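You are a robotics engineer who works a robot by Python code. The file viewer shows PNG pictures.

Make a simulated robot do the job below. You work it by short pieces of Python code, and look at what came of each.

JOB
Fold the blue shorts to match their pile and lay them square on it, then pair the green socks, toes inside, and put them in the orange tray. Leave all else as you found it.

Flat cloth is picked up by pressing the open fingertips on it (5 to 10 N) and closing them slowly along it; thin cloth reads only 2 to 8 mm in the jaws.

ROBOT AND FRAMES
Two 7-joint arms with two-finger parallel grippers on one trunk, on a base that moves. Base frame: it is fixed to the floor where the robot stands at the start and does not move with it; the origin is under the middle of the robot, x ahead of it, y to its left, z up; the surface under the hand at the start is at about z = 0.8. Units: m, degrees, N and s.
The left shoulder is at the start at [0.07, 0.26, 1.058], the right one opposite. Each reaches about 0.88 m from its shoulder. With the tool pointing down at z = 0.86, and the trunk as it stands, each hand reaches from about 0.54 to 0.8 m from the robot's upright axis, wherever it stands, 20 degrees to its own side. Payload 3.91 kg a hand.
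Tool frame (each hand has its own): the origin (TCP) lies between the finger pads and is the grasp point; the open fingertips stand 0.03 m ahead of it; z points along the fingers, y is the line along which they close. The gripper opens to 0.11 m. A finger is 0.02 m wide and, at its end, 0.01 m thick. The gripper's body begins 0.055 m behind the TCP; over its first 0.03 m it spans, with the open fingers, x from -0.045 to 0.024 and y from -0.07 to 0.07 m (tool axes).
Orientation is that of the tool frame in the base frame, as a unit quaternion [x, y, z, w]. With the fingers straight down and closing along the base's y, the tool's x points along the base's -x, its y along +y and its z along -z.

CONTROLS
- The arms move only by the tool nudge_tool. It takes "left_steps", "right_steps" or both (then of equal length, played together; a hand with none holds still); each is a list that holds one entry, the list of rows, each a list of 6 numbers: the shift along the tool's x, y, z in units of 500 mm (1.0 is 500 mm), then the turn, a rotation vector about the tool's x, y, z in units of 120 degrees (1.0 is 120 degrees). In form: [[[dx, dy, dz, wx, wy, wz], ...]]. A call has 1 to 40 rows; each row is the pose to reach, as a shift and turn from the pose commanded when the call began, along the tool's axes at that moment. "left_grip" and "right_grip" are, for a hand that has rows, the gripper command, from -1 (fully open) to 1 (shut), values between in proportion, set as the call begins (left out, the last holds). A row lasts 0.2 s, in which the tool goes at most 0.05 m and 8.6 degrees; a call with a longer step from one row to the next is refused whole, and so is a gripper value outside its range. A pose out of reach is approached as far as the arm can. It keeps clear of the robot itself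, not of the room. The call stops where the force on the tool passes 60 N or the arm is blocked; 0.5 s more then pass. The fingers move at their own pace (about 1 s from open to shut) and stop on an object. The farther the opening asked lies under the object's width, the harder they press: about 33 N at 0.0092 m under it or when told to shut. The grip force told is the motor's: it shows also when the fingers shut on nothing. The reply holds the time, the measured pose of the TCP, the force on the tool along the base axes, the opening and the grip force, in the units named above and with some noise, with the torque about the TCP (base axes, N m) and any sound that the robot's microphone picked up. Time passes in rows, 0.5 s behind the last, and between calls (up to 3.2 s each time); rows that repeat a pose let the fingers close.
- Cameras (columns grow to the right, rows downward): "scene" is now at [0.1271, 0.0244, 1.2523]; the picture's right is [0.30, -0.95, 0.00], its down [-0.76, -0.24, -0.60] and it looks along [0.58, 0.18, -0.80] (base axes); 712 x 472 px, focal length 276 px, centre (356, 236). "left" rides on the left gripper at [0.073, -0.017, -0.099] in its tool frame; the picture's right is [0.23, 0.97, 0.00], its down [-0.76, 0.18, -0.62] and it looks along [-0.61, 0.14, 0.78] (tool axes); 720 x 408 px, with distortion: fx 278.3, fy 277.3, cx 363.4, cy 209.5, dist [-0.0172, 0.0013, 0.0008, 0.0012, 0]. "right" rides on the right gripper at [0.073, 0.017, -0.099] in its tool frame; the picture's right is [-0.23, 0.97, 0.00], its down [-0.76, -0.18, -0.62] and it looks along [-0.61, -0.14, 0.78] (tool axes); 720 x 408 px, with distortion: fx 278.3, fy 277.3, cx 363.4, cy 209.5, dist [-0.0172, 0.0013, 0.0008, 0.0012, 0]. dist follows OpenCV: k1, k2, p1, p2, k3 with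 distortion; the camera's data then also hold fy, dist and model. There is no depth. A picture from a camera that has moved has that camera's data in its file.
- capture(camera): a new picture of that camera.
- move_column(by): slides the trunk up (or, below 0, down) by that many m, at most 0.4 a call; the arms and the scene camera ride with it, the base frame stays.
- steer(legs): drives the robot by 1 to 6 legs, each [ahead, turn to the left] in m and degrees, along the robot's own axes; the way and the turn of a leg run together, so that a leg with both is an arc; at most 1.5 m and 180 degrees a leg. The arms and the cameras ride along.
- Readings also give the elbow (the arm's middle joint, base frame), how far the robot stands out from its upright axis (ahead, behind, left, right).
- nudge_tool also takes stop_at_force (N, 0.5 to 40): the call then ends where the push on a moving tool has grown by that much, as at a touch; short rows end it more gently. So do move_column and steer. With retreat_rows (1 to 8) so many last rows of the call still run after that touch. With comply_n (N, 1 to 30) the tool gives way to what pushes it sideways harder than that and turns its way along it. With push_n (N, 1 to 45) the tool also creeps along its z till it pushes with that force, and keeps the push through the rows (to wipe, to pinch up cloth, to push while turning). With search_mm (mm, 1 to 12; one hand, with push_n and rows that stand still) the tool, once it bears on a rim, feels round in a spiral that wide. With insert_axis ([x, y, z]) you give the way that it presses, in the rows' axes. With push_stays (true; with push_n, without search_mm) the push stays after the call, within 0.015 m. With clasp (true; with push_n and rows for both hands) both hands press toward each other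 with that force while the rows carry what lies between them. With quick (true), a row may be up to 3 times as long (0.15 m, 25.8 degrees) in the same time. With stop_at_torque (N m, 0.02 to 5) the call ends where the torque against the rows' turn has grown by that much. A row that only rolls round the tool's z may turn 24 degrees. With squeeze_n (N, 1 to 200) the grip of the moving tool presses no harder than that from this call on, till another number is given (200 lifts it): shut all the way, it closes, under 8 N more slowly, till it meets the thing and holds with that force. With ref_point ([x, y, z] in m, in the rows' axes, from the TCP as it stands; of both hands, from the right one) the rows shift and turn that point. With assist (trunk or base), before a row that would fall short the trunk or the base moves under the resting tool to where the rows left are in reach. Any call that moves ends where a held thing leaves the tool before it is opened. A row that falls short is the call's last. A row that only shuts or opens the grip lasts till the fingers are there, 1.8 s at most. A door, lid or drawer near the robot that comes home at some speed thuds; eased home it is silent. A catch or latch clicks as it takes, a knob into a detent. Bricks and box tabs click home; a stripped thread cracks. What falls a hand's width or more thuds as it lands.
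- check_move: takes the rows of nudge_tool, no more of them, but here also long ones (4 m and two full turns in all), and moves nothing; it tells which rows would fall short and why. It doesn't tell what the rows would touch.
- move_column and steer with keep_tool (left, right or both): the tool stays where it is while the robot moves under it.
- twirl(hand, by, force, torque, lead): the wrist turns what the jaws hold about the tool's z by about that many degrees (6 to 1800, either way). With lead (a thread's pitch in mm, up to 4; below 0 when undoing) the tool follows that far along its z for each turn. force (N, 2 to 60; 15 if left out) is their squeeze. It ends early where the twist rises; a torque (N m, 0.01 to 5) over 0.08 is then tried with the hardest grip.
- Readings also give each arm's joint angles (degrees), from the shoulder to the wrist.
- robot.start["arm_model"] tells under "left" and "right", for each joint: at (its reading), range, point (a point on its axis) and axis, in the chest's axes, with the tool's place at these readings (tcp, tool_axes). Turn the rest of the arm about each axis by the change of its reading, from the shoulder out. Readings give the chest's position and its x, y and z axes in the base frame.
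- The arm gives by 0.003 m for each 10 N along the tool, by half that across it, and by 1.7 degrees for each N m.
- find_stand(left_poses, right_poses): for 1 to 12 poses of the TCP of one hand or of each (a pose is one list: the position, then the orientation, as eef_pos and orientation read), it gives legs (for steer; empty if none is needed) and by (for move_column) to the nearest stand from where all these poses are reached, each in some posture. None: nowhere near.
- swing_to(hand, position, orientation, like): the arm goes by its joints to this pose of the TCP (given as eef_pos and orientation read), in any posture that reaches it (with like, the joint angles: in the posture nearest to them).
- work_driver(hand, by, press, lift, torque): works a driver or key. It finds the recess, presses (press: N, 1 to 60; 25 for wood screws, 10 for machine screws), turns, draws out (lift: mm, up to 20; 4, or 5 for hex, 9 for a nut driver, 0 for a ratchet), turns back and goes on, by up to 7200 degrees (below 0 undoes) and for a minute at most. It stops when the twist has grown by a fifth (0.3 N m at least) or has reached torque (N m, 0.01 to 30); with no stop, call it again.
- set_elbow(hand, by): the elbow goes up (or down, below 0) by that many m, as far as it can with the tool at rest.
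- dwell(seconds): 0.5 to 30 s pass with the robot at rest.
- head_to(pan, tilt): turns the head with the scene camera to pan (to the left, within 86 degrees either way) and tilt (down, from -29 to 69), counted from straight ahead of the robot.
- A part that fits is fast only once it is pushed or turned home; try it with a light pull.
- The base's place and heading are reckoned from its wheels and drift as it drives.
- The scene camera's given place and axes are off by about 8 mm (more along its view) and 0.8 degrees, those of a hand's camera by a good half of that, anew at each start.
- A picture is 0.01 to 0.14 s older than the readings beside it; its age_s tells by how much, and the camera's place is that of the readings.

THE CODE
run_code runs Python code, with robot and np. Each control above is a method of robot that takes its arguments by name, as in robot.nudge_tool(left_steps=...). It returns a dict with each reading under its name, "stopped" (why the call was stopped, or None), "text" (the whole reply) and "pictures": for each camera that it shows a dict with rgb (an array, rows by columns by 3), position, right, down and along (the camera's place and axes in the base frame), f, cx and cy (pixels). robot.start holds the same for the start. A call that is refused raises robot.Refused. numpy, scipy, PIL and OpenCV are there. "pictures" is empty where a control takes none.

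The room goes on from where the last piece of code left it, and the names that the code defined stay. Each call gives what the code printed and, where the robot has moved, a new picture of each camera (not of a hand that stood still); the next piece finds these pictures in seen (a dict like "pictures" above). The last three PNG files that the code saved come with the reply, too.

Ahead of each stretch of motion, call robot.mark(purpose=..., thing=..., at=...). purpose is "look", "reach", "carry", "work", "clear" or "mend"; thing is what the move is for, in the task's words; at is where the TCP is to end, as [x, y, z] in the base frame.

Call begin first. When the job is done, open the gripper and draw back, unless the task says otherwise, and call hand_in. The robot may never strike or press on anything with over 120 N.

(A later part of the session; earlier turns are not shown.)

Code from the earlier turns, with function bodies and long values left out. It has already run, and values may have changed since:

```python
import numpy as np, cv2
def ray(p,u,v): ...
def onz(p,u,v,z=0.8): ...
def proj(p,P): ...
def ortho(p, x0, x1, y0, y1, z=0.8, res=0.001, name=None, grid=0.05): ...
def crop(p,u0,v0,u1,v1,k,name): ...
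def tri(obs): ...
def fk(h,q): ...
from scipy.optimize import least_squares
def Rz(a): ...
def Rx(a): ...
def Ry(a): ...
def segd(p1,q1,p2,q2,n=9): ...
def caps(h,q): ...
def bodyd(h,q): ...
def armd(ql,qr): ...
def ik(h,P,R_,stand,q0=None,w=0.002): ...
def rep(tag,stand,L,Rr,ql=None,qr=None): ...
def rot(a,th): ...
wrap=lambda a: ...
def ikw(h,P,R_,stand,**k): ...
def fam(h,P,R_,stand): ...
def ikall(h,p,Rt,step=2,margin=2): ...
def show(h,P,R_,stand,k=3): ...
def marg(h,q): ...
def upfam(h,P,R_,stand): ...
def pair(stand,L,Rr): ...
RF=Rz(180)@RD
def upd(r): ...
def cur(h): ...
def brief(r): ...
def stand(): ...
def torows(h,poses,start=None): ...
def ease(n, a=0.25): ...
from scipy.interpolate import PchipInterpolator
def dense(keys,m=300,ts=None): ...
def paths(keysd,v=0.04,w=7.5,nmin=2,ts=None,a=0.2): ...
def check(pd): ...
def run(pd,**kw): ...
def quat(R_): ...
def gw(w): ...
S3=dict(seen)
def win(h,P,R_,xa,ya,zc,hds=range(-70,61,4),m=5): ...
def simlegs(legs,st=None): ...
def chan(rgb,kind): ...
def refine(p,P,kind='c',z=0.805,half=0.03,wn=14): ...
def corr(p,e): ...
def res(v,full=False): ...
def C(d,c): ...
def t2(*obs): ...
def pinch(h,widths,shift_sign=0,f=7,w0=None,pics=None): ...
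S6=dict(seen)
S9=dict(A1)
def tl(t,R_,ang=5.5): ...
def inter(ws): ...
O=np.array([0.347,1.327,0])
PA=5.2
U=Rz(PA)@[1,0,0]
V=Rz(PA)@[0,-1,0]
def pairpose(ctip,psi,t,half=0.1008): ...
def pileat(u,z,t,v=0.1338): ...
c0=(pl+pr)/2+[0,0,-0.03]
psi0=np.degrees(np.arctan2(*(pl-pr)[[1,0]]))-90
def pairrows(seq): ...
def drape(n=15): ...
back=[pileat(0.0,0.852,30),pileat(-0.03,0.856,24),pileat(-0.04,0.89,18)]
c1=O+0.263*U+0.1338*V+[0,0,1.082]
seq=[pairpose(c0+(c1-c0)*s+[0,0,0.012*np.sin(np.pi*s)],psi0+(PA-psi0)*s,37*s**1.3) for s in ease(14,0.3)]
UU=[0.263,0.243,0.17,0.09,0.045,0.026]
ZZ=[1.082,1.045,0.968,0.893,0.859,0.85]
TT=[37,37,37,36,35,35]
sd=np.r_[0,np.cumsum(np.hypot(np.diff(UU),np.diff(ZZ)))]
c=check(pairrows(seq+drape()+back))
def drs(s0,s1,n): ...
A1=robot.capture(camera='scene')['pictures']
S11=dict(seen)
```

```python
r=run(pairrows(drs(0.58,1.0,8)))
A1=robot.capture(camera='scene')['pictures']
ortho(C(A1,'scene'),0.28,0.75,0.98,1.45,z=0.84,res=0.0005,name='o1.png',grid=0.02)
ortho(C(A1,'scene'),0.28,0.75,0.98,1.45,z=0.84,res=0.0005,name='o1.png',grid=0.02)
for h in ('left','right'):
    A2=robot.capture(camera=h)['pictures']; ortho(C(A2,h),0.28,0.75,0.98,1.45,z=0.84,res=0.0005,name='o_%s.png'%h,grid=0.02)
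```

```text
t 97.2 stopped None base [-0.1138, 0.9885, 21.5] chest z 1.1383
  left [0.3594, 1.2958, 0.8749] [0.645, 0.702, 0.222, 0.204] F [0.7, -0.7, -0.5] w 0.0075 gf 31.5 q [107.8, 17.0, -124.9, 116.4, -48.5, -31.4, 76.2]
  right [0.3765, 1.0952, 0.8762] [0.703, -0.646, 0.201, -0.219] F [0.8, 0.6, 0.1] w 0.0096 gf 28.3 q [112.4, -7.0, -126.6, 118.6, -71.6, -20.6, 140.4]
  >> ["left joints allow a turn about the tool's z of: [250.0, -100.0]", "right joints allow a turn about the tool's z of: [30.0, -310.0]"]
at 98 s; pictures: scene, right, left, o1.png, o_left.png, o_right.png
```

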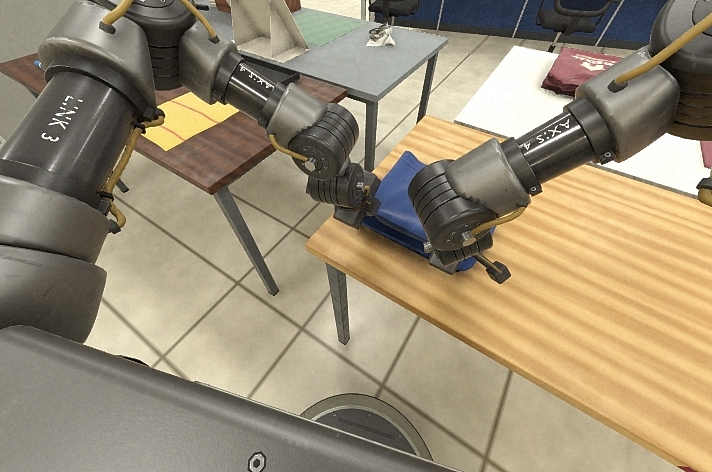

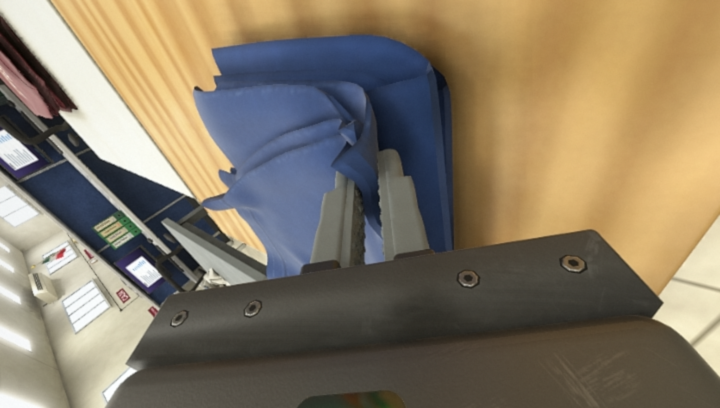

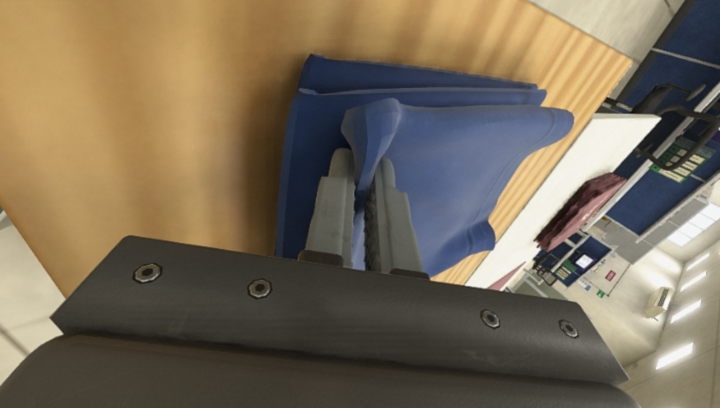

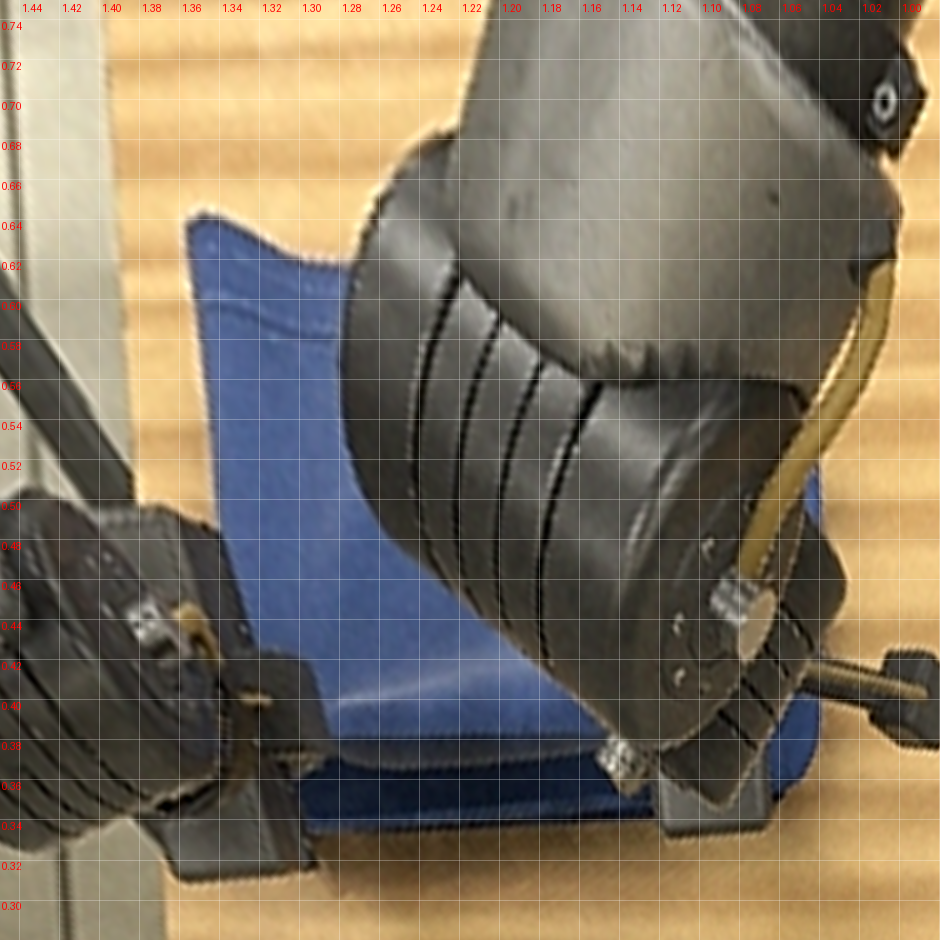

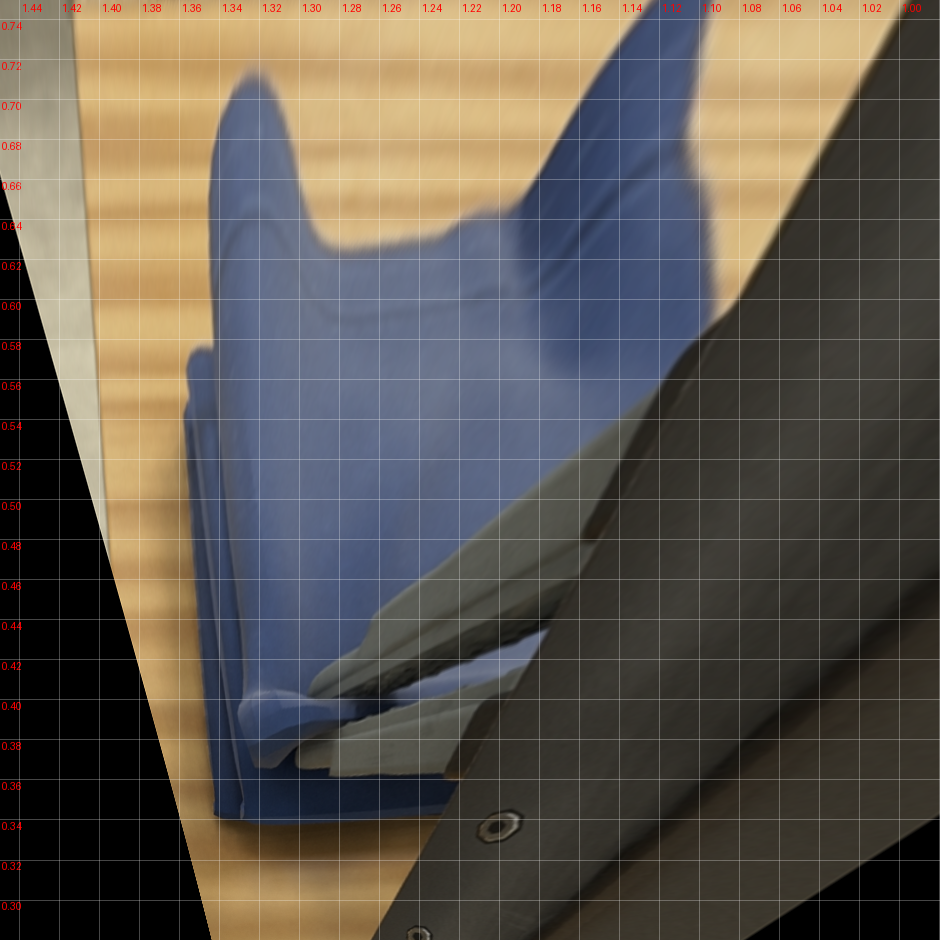

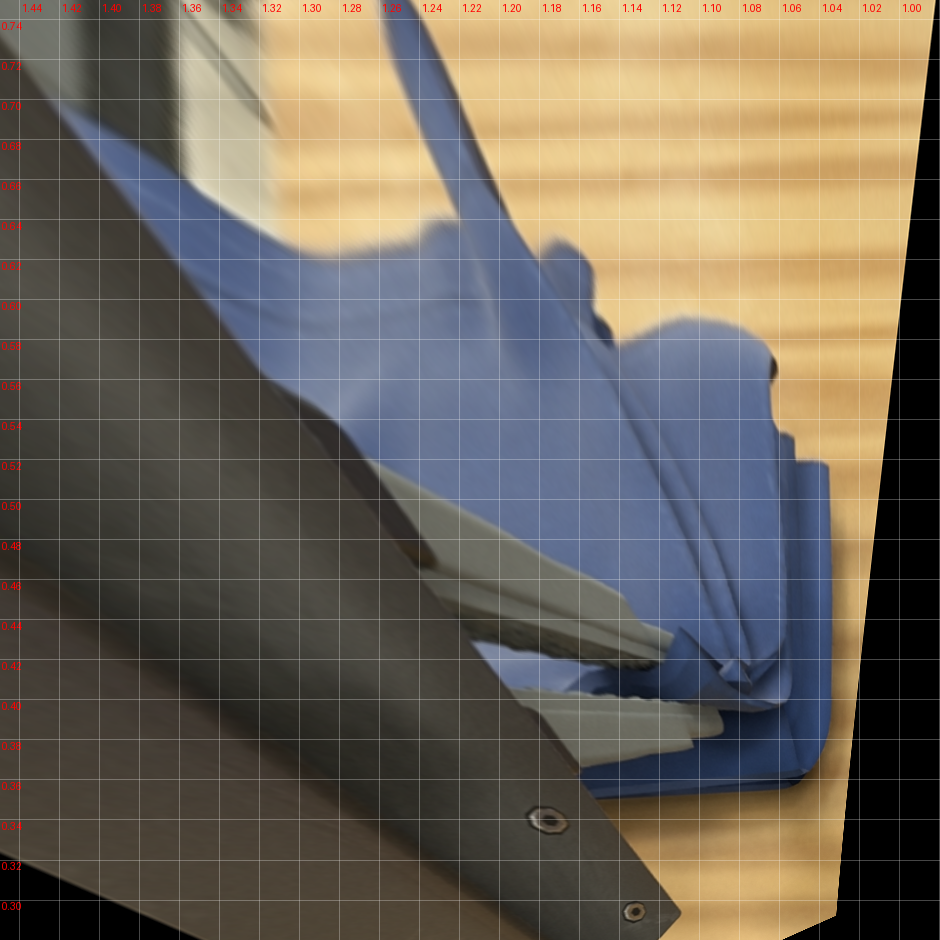

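```python
seq=[pileat(0.026,0.8505,35),pileat(0.024,0.851,34),pileat(0.012,0.851,32),pileat(-0.004,0.851,29),pileat(-0.022,0.852,26),pileat(-0.038,0.857,22),pileat(-0.046,0.875,17),pileat(-0.046,0.905,11),pileat(-0.04,0.93,7)]
pd=pairrows(seq); c=check(pd)
if 'every row' in c['text']:
    robot.mark(purpose='clear',thing='blue shorts',at=[float(x) for x in seq[-1]['left'][0]])
    r=run(pd,left_grip=gw(0.04),right_grip=gw(0.04))
```

```text
check 9 rows: every row is in reach
t 100.5 stopped None base [-0.1138, 0.9885, 21.5] chest z 1.1384
  left [0.3063, 1.2893, 0.959] [0.671, 0.739, 0.046, 0.042] F [-0.3, 0.0, -0.2] w 0.0405 gf 0.0 q [121.1, 15.8, -119.7, 111.4, -58.7, 13.6, 77.5]
  right [0.3252, 1.0894, 0.9578] [0.738, -0.672, 0.042, -0.046] F [0.1, 0.1, 0.0] w 0.0396 gf 0.1 q [120.3, 7.2, -112.4, 117.4, -64.4, 12.8, 124.4]
  >> ["left joints allow a turn about the tool's z of: [250.0, -100.0]", "right joints allow a turn about the tool's z of: [50.0, -300.0]"]
at 101 s; pictures: scene, right, left
```

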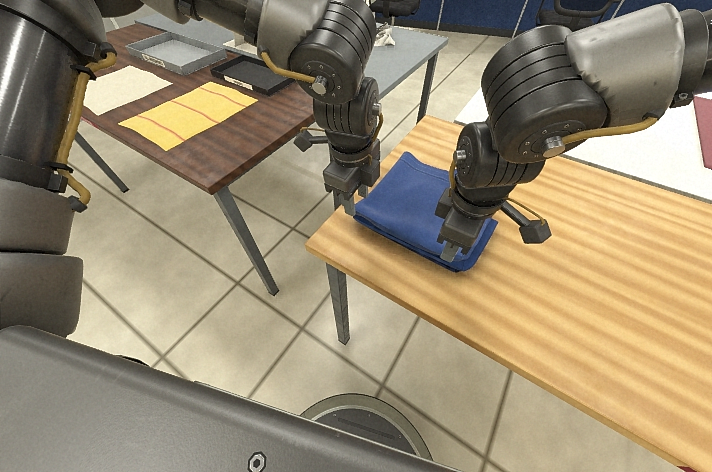

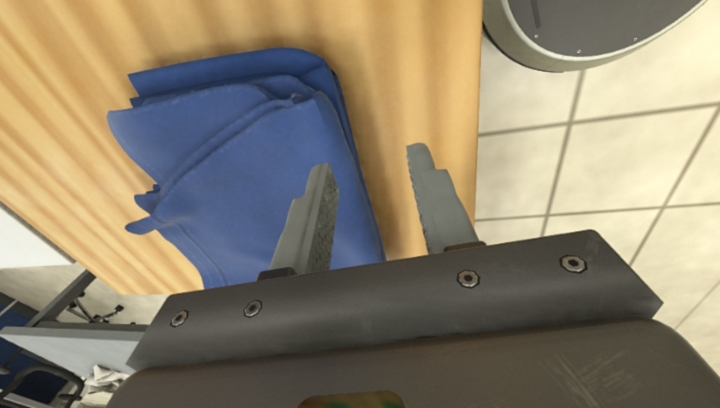

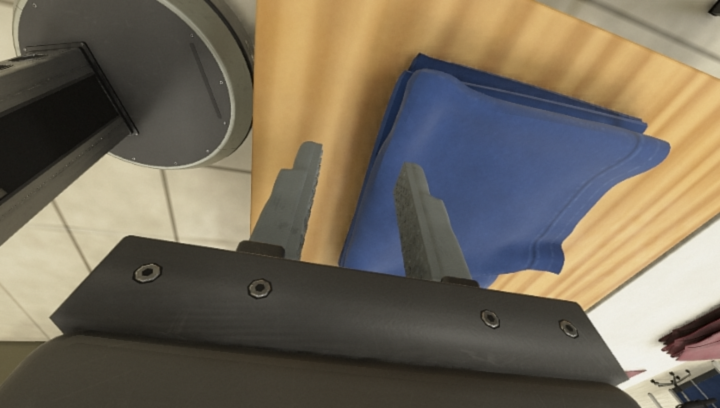

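```python
S12=dict(seen); s,l,rr=C(S12,'scene'),C(S12,'left'),C(S12,'right')
crop(S12['left'],330,40,690,300,4,'c1.png'); crop(S12['right'],90,30,400,300,4,'c2.png'); crop(S12['scene'],340,140,510,280,7,'c3.png')
```

```text
at 101 s; pictures: c1.png, c2.png, c3.png
```

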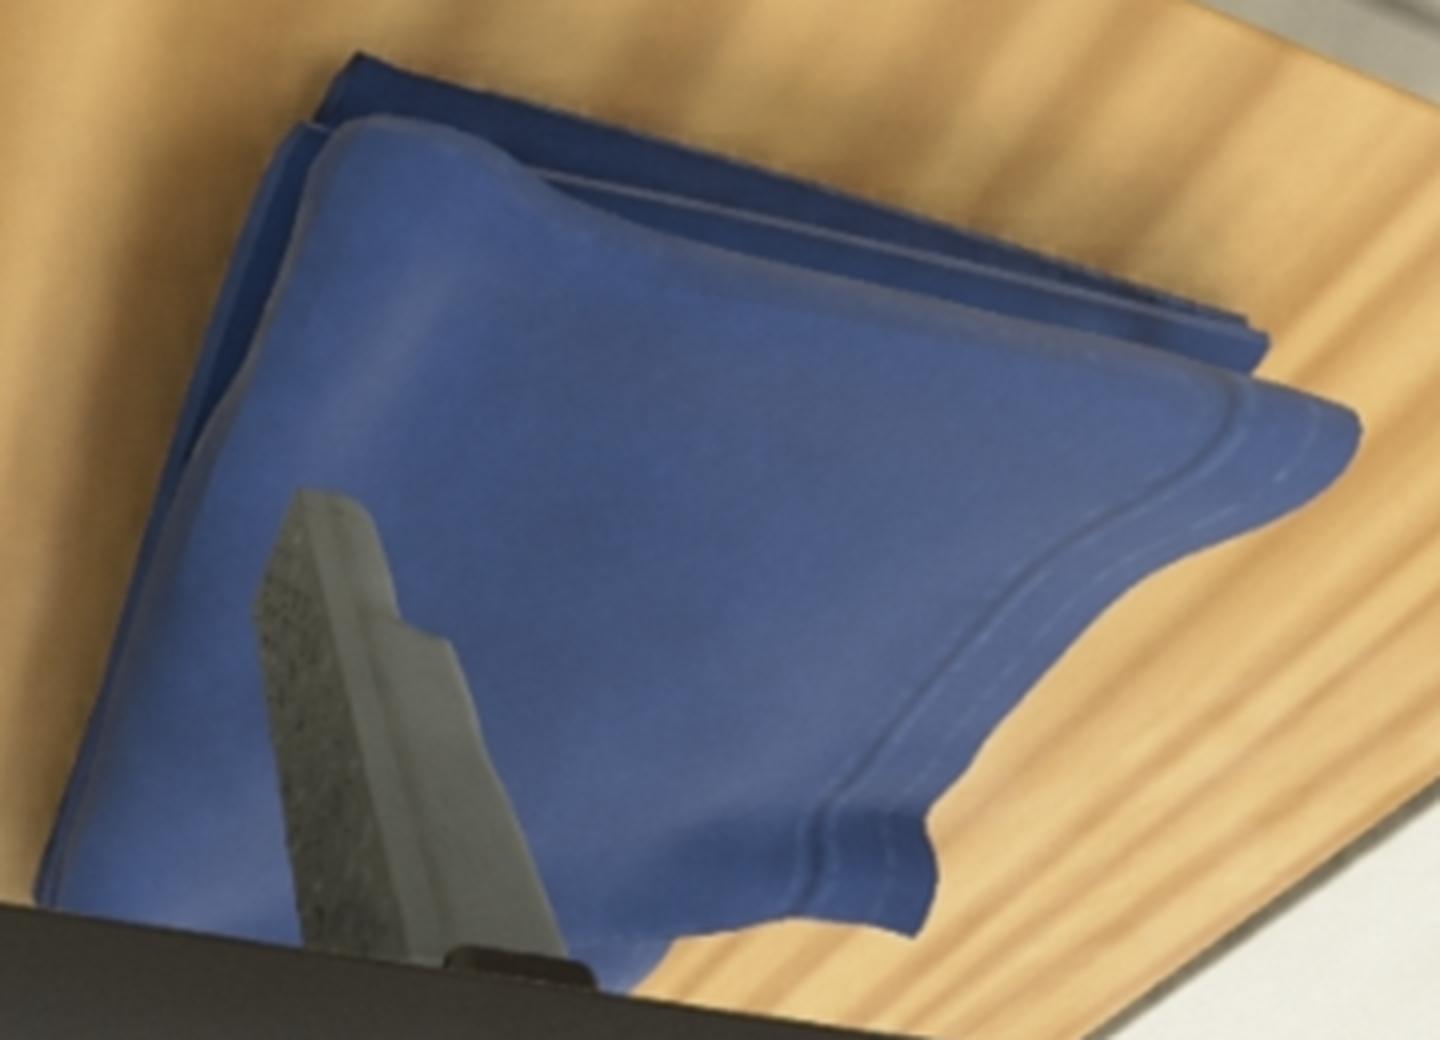

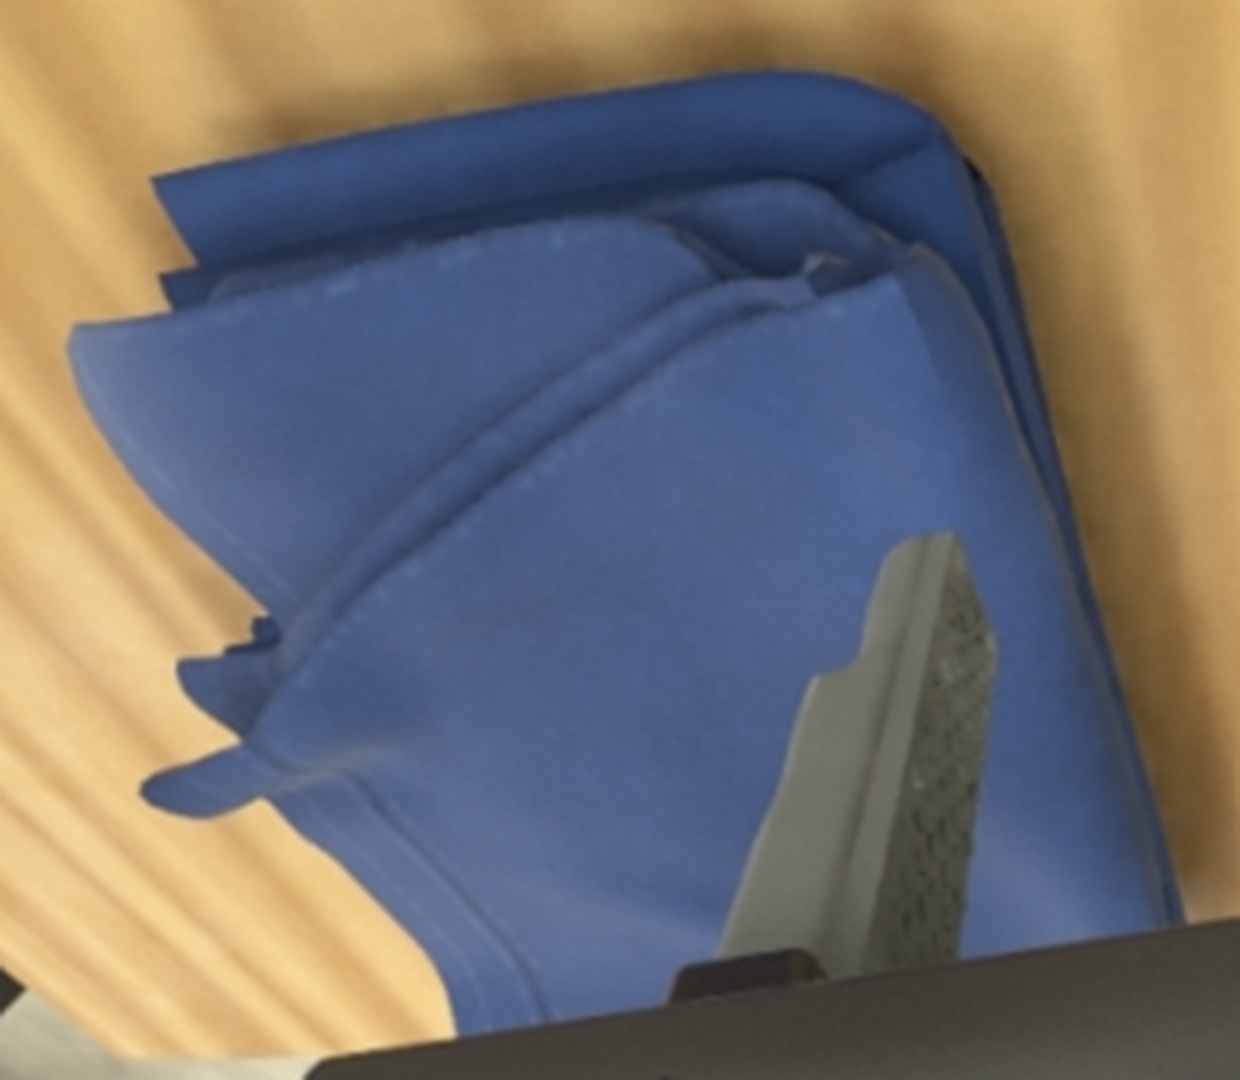

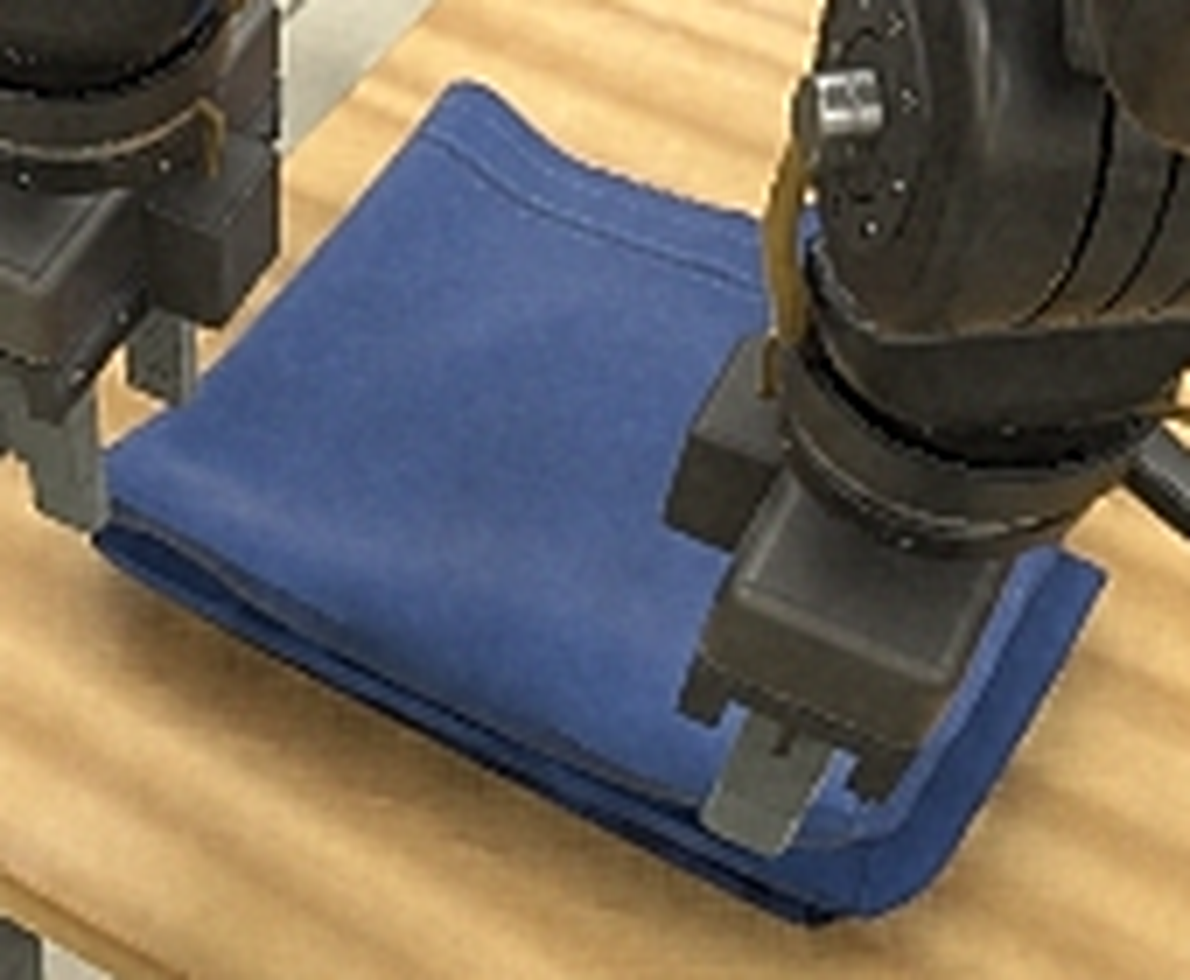

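```python
def uvof(X): d=np.array(X)-O; return round(d@U,3),round(d@V,3),round(X[2],3)
for n,ob in {'waist tip':[(l,559,274),(rr,125,228.8)],'waist seam':[(l,670,146),(s,340+465/7,140+82/7)],'band at tip':[(l,330+805/4,40+917/4),(rr,90+245/4,30+742/4)],'near left':[(l,330+345/4,40+128/4),(s,340+105/7,140+480/7)],'near right':[(rr,90+915/4,30+245/4),(s,340+870/7,140+838/7)],'crease':[(l,330+925/4,40+818/4),(rr,90+262/4,30+797/4)]}.items():
    X,e=t2(*ob); print(n,X,uvof(X),e)
ortho(s,0.28,0.75,0.98,1.45,z=0.843,res=0.0005,name='o1.png',grid=0.02)
```

```text
waist tip [0.6189 1.1768 0.8753] (np.float64(0.257), np.float64(0.174), np.float64(0.875)) [array([-0.1, -0.1]), array([-0.2,  0.1])]
waist seam [0.6234 1.3476 0.8494] (np.float64(0.277), np.float64(0.005), np.float64(0.849)) [array([0.8, 0.1]), array([-0. ,  0.2])]
band at tip [0.5871 1.1684 0.8648] (np.float64(0.225), np.float64(0.18), np.float64(0.865)) [array([-0.7, -0.5]), array([-0.8,  0.5])]
near left [0.3493 1.3292 0.8547] (np.float64(0.002), np.float64(-0.002), np.float64(0.855)) [array([3. , 3.7]), array([-1.1,  0.7])]
near right [0.3683 1.0624 0.8639] (np.float64(-0.003), np.float64(0.265), np.float64(0.864)) [array([ 0.4, -1.3]), array([-0.2, -0.4])]
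crease [0.6201 1.2031 0.8487] (np.float64(0.261), np.float64(0.148), np.float64(0.849)) [array([-0.3, -0.2]), array([-0.3,  0.2])]
at 101 s; pictures: o1.png
```

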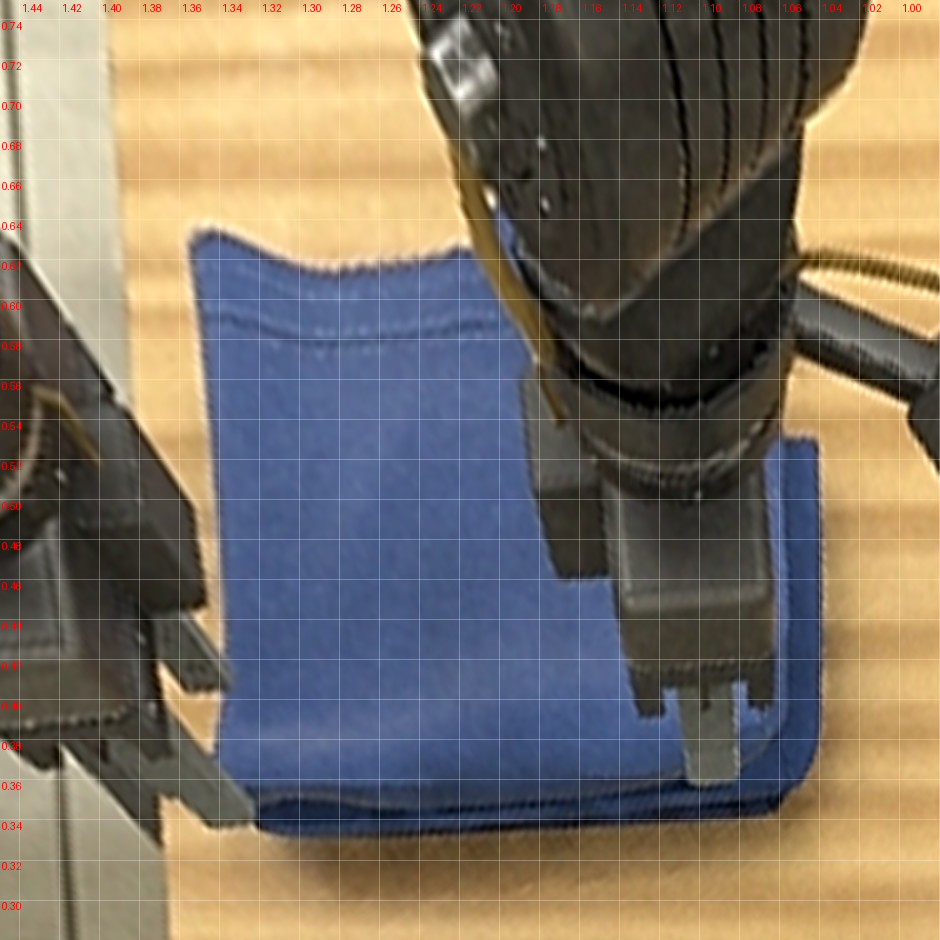

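```python
r3=C(S3,'right')
print('cabinet foot',[onz(r3,*uv,z=0).round(2) for uv in [(550,228),(640,212)]])
s3=C(S3,'scene'); s6=C(S6,'scene')
ortho(C(S9,'scene'),0.3,1.1,-0.3,0.4,z=0.804,res=0.0008,name='o1.png')
zc=stand()[3]
ks=[('far cuff','left',[0.745,0.165,0.835],Rz(1)@RF),('far toe','right',[0.59,-0.085,0.835],Rz(-38)@RF),
('far cuff up','left',[0.66,0.165,0.98],Rz(1)@RF),('far toe up','right',[0.51,-0.085,0.98],Rz(-38)@RF),
('near cuff','left',[0.555,0.18,0.835],Rz(7)@RF),('near toe','right',[0.44,-0.09,0.835],Rz(-43)@RF),
('foldA top','right',[0.48,-0.05,0.92],Rz(-43)@RF),('foldA end','right',[0.53,0.0,0.85],Rz(-35)@RF),('brushA','right',[0.575,0.07,0.85],Rz(-35)@RF),
('foldB top','left',[0.54,0.07,0.97],Rz(-15)@RF),('foldB end','left',[0.50,-0.01,0.86],Rz(-35)@RF),('brushB','left',[0.455,-0.08,0.86],Rz(-35)@RF)]
for xa2,ya2 in [(0.05,0.03),(0.06,0.10)]:
    print(xa2,ya2)
    for n,h,P,R_ in ks: print('  ',n,win(h,P,R_,xa2,ya2,zc,hds=range(-45,31,3),m=4))
```

```text
cabinet foot [array([-0.71, -1.02,  0.  ]), array([-0.66, -1.47,  0.  ])]
0.05 0.03
   far cuff [(-45, 0)]
   far toe [(-21, 30)]
   far cuff up [(-33, 12)]
   far toe up [(-27, 12), (21, 24)]
   near cuff [(-39, -39), (-33, -33), (-24, 27)]
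   near toe [(-33, 3), (9, 12)]
   foldA top [(-27, 12), (18, 21)]
   foldA end [(-15, 27)]
   brushA [(-6, 30)]
   foldB top [(-36, -33), (-27, 18)]
   foldB end [(-39, -39), (-33, 9)]
   brushB [(-45, -42), (-36, 0)]
0.06 0.1
   far cuff [(-45, -3)]
   far toe [(-27, 30)]
   far cuff up [(-39, 9)]
   far toe up [(-36, 6), (15, 18)]
   near cuff [(-39, -36), (-27, 21)]
   near toe [(-42, -3), (3, 6)]
   foldA top [(-36, 3), (9, 12)]
   foldA end [(-24, 18), (27, 30)]
   brushA [(-15, 30)]
   foldB top [(-42, -39), (-30, 9)]
   foldB end [(-39, 0)]
   brushB [(-45, -9)]
at 101 s; pictures: o1.png
```

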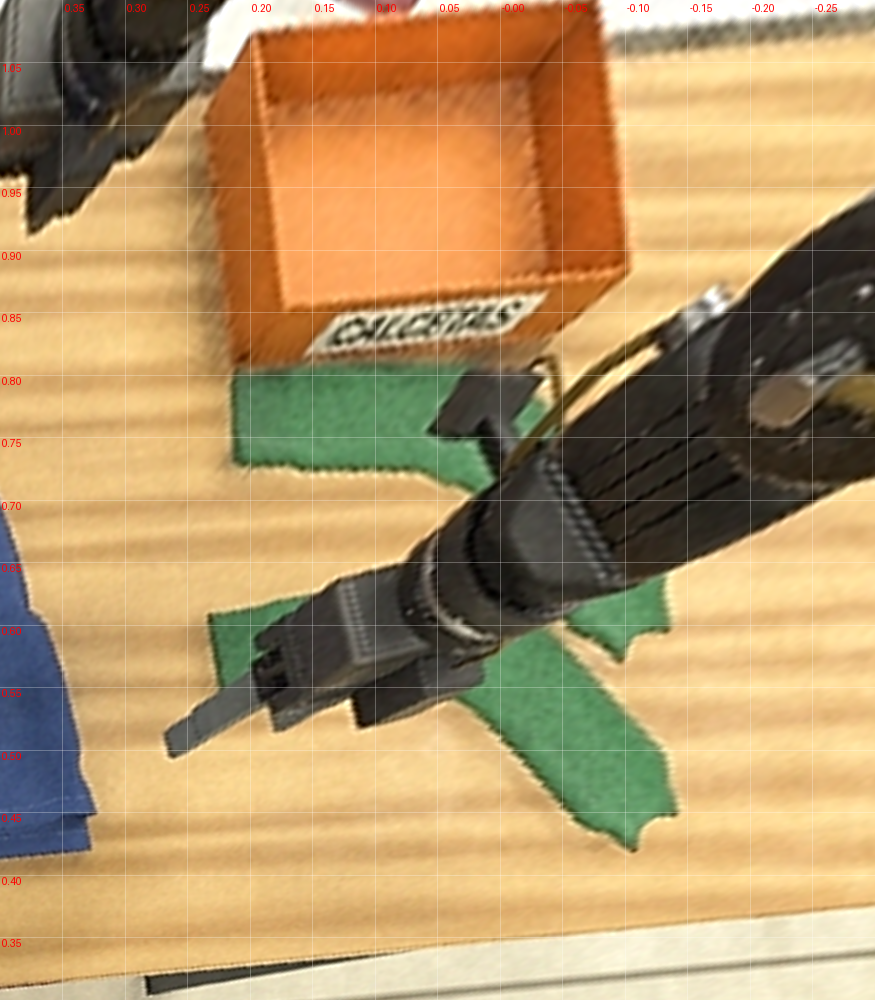

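```python
def rf(p,yaw,st=None):
    x,y,h,_=stand() if st is None else st
    return (Rz(h)@np.array(p)+[x,y,0],Rz(h+yaw)@RF)
Rp=tl(18,Rz(PA-90)@RF,PA)
def tipR(u,v,z): return (O+u*U+v*V+[0,0,z]-0.03*Rp[:,2],Rp)
pd=paths({'right':[tipR(0.18,0.165,0.925),tipR(0.24,0.152,0.888),tipR(0.243,0.168,0.86),tipR(0.243,0.174,0.8425)]},v=0.035,a=0.25)
pd['right']+= [pd['right'][-1]]
c=check(pd)
if 'every row' in c['text']:
    robot.mark(purpose='work',thing='blue shorts',at=[float(x) for x in pd['right'][-1][0]])
    r=run(pd,right_grip=gw(0.012))
    pd=paths({'right':[tipR(0.235,0.185,0.92),rf([0.50,-0.25,1.0],-40)],'left':[rf([0.515,0.16,0.975],58),rf([0.56,0.30,1.0],8)]},ts=[0,1,3.2])
    c=check(pd)
    if 'every row' in c['text']:
        robot.mark(purpose='clear',thing='blue shorts',at=[float(x) for x in pd['right'][-1][0]])
        r=run(pd,right_grip=gw(0.05),left_grip=gw(0.05))
        A1=robot.capture(camera='scene')['pictures']; crop(A1['scene'],340,140,510,280,7,'c3.png')
        ortho(C(A1,'scene'),0.28,0.75,0.98,1.45,z=0.843,res=0.0005,name='o1.png',grid=0.02)
```

```text
check 14 rows: every row is in reach
t 103.8 stopped None base [-0.1138, 0.9885, 21.5] chest z 1.1384
  left [0.3064, 1.2893, 0.9589] [0.67, 0.739, 0.047, 0.042] F [-0.2, 0.3, -0.2] w 0.0405 gf 0.0 q [121.0, 15.8, -119.8, 111.4, -58.7, 13.6, 77.5]
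  right [0.5956, 1.1743, 0.8724] [0.728, -0.667, 0.104, -0.118] F [0.4, 0.7, 3.2] w 0.0114 gf 0.0 q [97.4, -8.8, -129.1, 38.4, -61.3, 18.6, 71.6]
  >> ["right joints allow a turn about the tool's z of: [140.0, -260.0]"]
check 15 rows: every row is in reach
t 107.2 stopped None base [-0.1138, 0.9885, 21.5] chest z 1.1384
  left [0.2933, 1.4755, 0.9994] [0.967, 0.255, -0.006, -0.001] F [-0.2, 0.1, -0.2] w 0.0505 gf 0.2 q [125.5, 29.4, -130.2, 93.3, -67.9, 29.6, -23.6]
  right [0.4408, 0.9422, 1.0001] [0.988, -0.157, -0.001, 0.0] F [0.2, 0.1, 0.3] w 0.0504 gf 0.0 q [126.4, 31.2, -122.2, 110.1, -68.4, 24.8, 24.6]
  >> ["left joints allow a turn about the tool's z of: [150.0, -200.0]", "right joints allow a turn about the tool's z of: [150.0, -200.0]"]
at 107 s; pictures: scene, right, left, c3.png, o1.png
```

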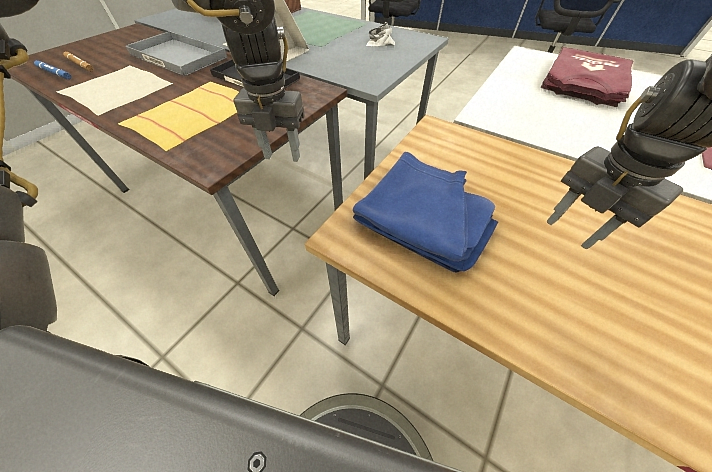

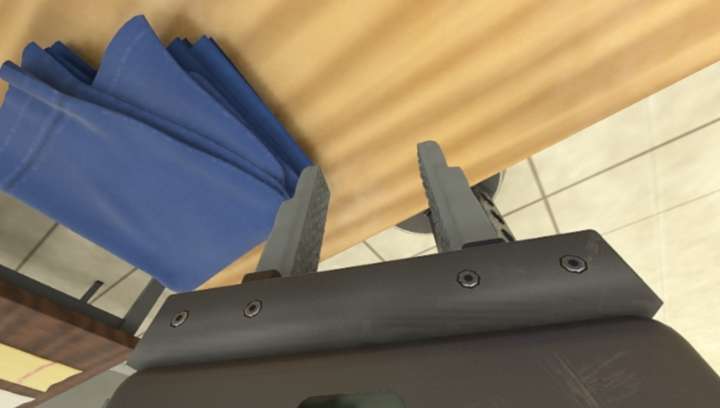

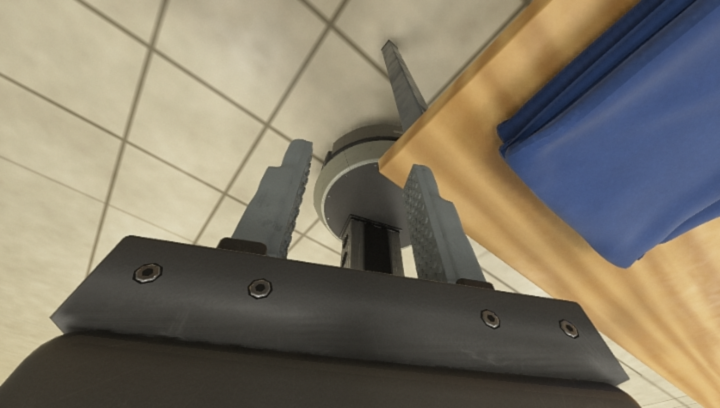

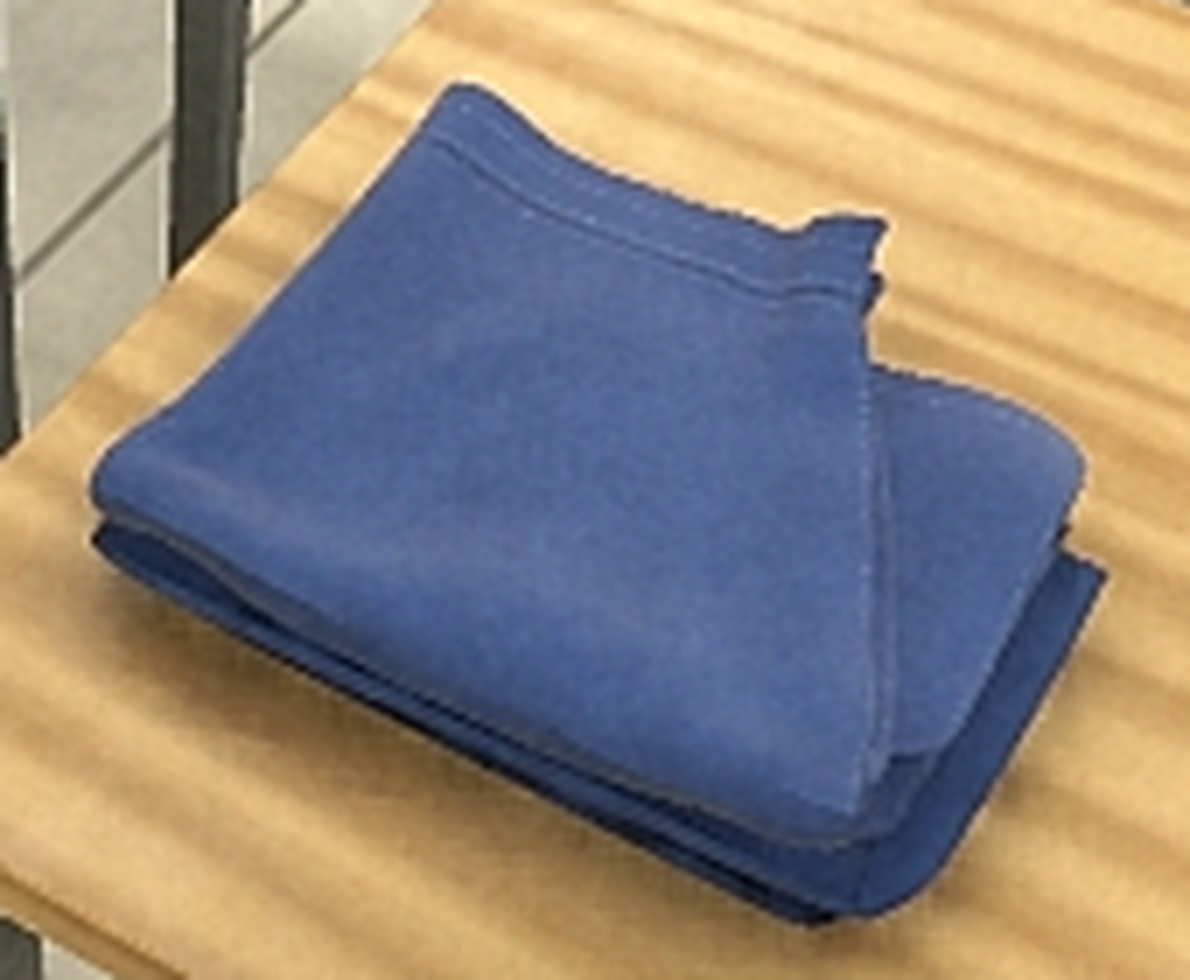

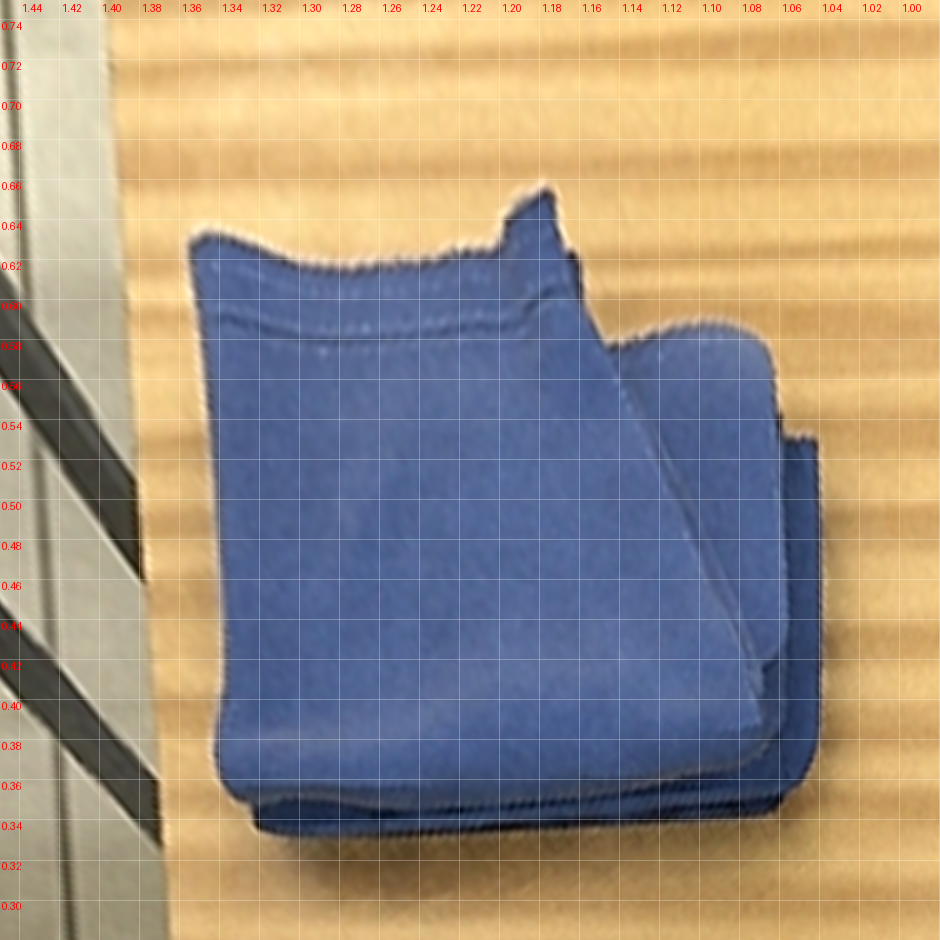

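```python
S13=dict(seen)
tgt=np.array([0.05,0.03,-4])
sol=least_squares(lambda v:(simlegs([[0,v[0]],[v[1],0],[0,v[2]]])-tgt)*[1,1,0.01],[-100,0.95,75]).x
legs=[[0.0,float(sol[0])],[float(sol[1]),0.0],[0.0,float(sol[2])]]; print(legs)
robot.mark(purpose='reach',thing='green socks',at=[0.63,0.29,1.0])
r=upd(robot.steer(legs=legs)); brief(r); print(stand())
r=upd(robot.head_to(pan=2,tilt=50))
A1=robot.capture(camera='scene')['pictures']
ortho(C(A1,'scene'),0.3,1.1,-0.3,0.4,z=0.804,res=0.0007,name='o1.png')
```

```text
[[0.0, -101.826749065706], [0.9743187414803489, 0.0], [0.0, 76.1306664962453]]
t 119.9 stopped None base [0.0858, 0.0167, -2.8] chest z 1.1384
  left [0.6607, 0.2921, 1.0004] [0.999, 0.045, -0.001, 0.001] F [-0.2, 0.3, -0.3] w 0.0505 gf 0.0 q [125.6, 29.9, -129.9, 93.6, -67.8, 29.1, -23.4]
  right [0.5741, -0.2543, 0.9996] [0.932, -0.363, -0.002, -0.001] F [0.2, -0.1, -0.3] w 0.0504 gf 0.0 q [126.2, 31.2, -122.1, 110.0, -68.5, 24.8, 24.6]
(0.086, 0.0195, np.float64(-2.728218627649962), 1.1384)
at 121 s; pictures: scene, right, left, o1.png
```

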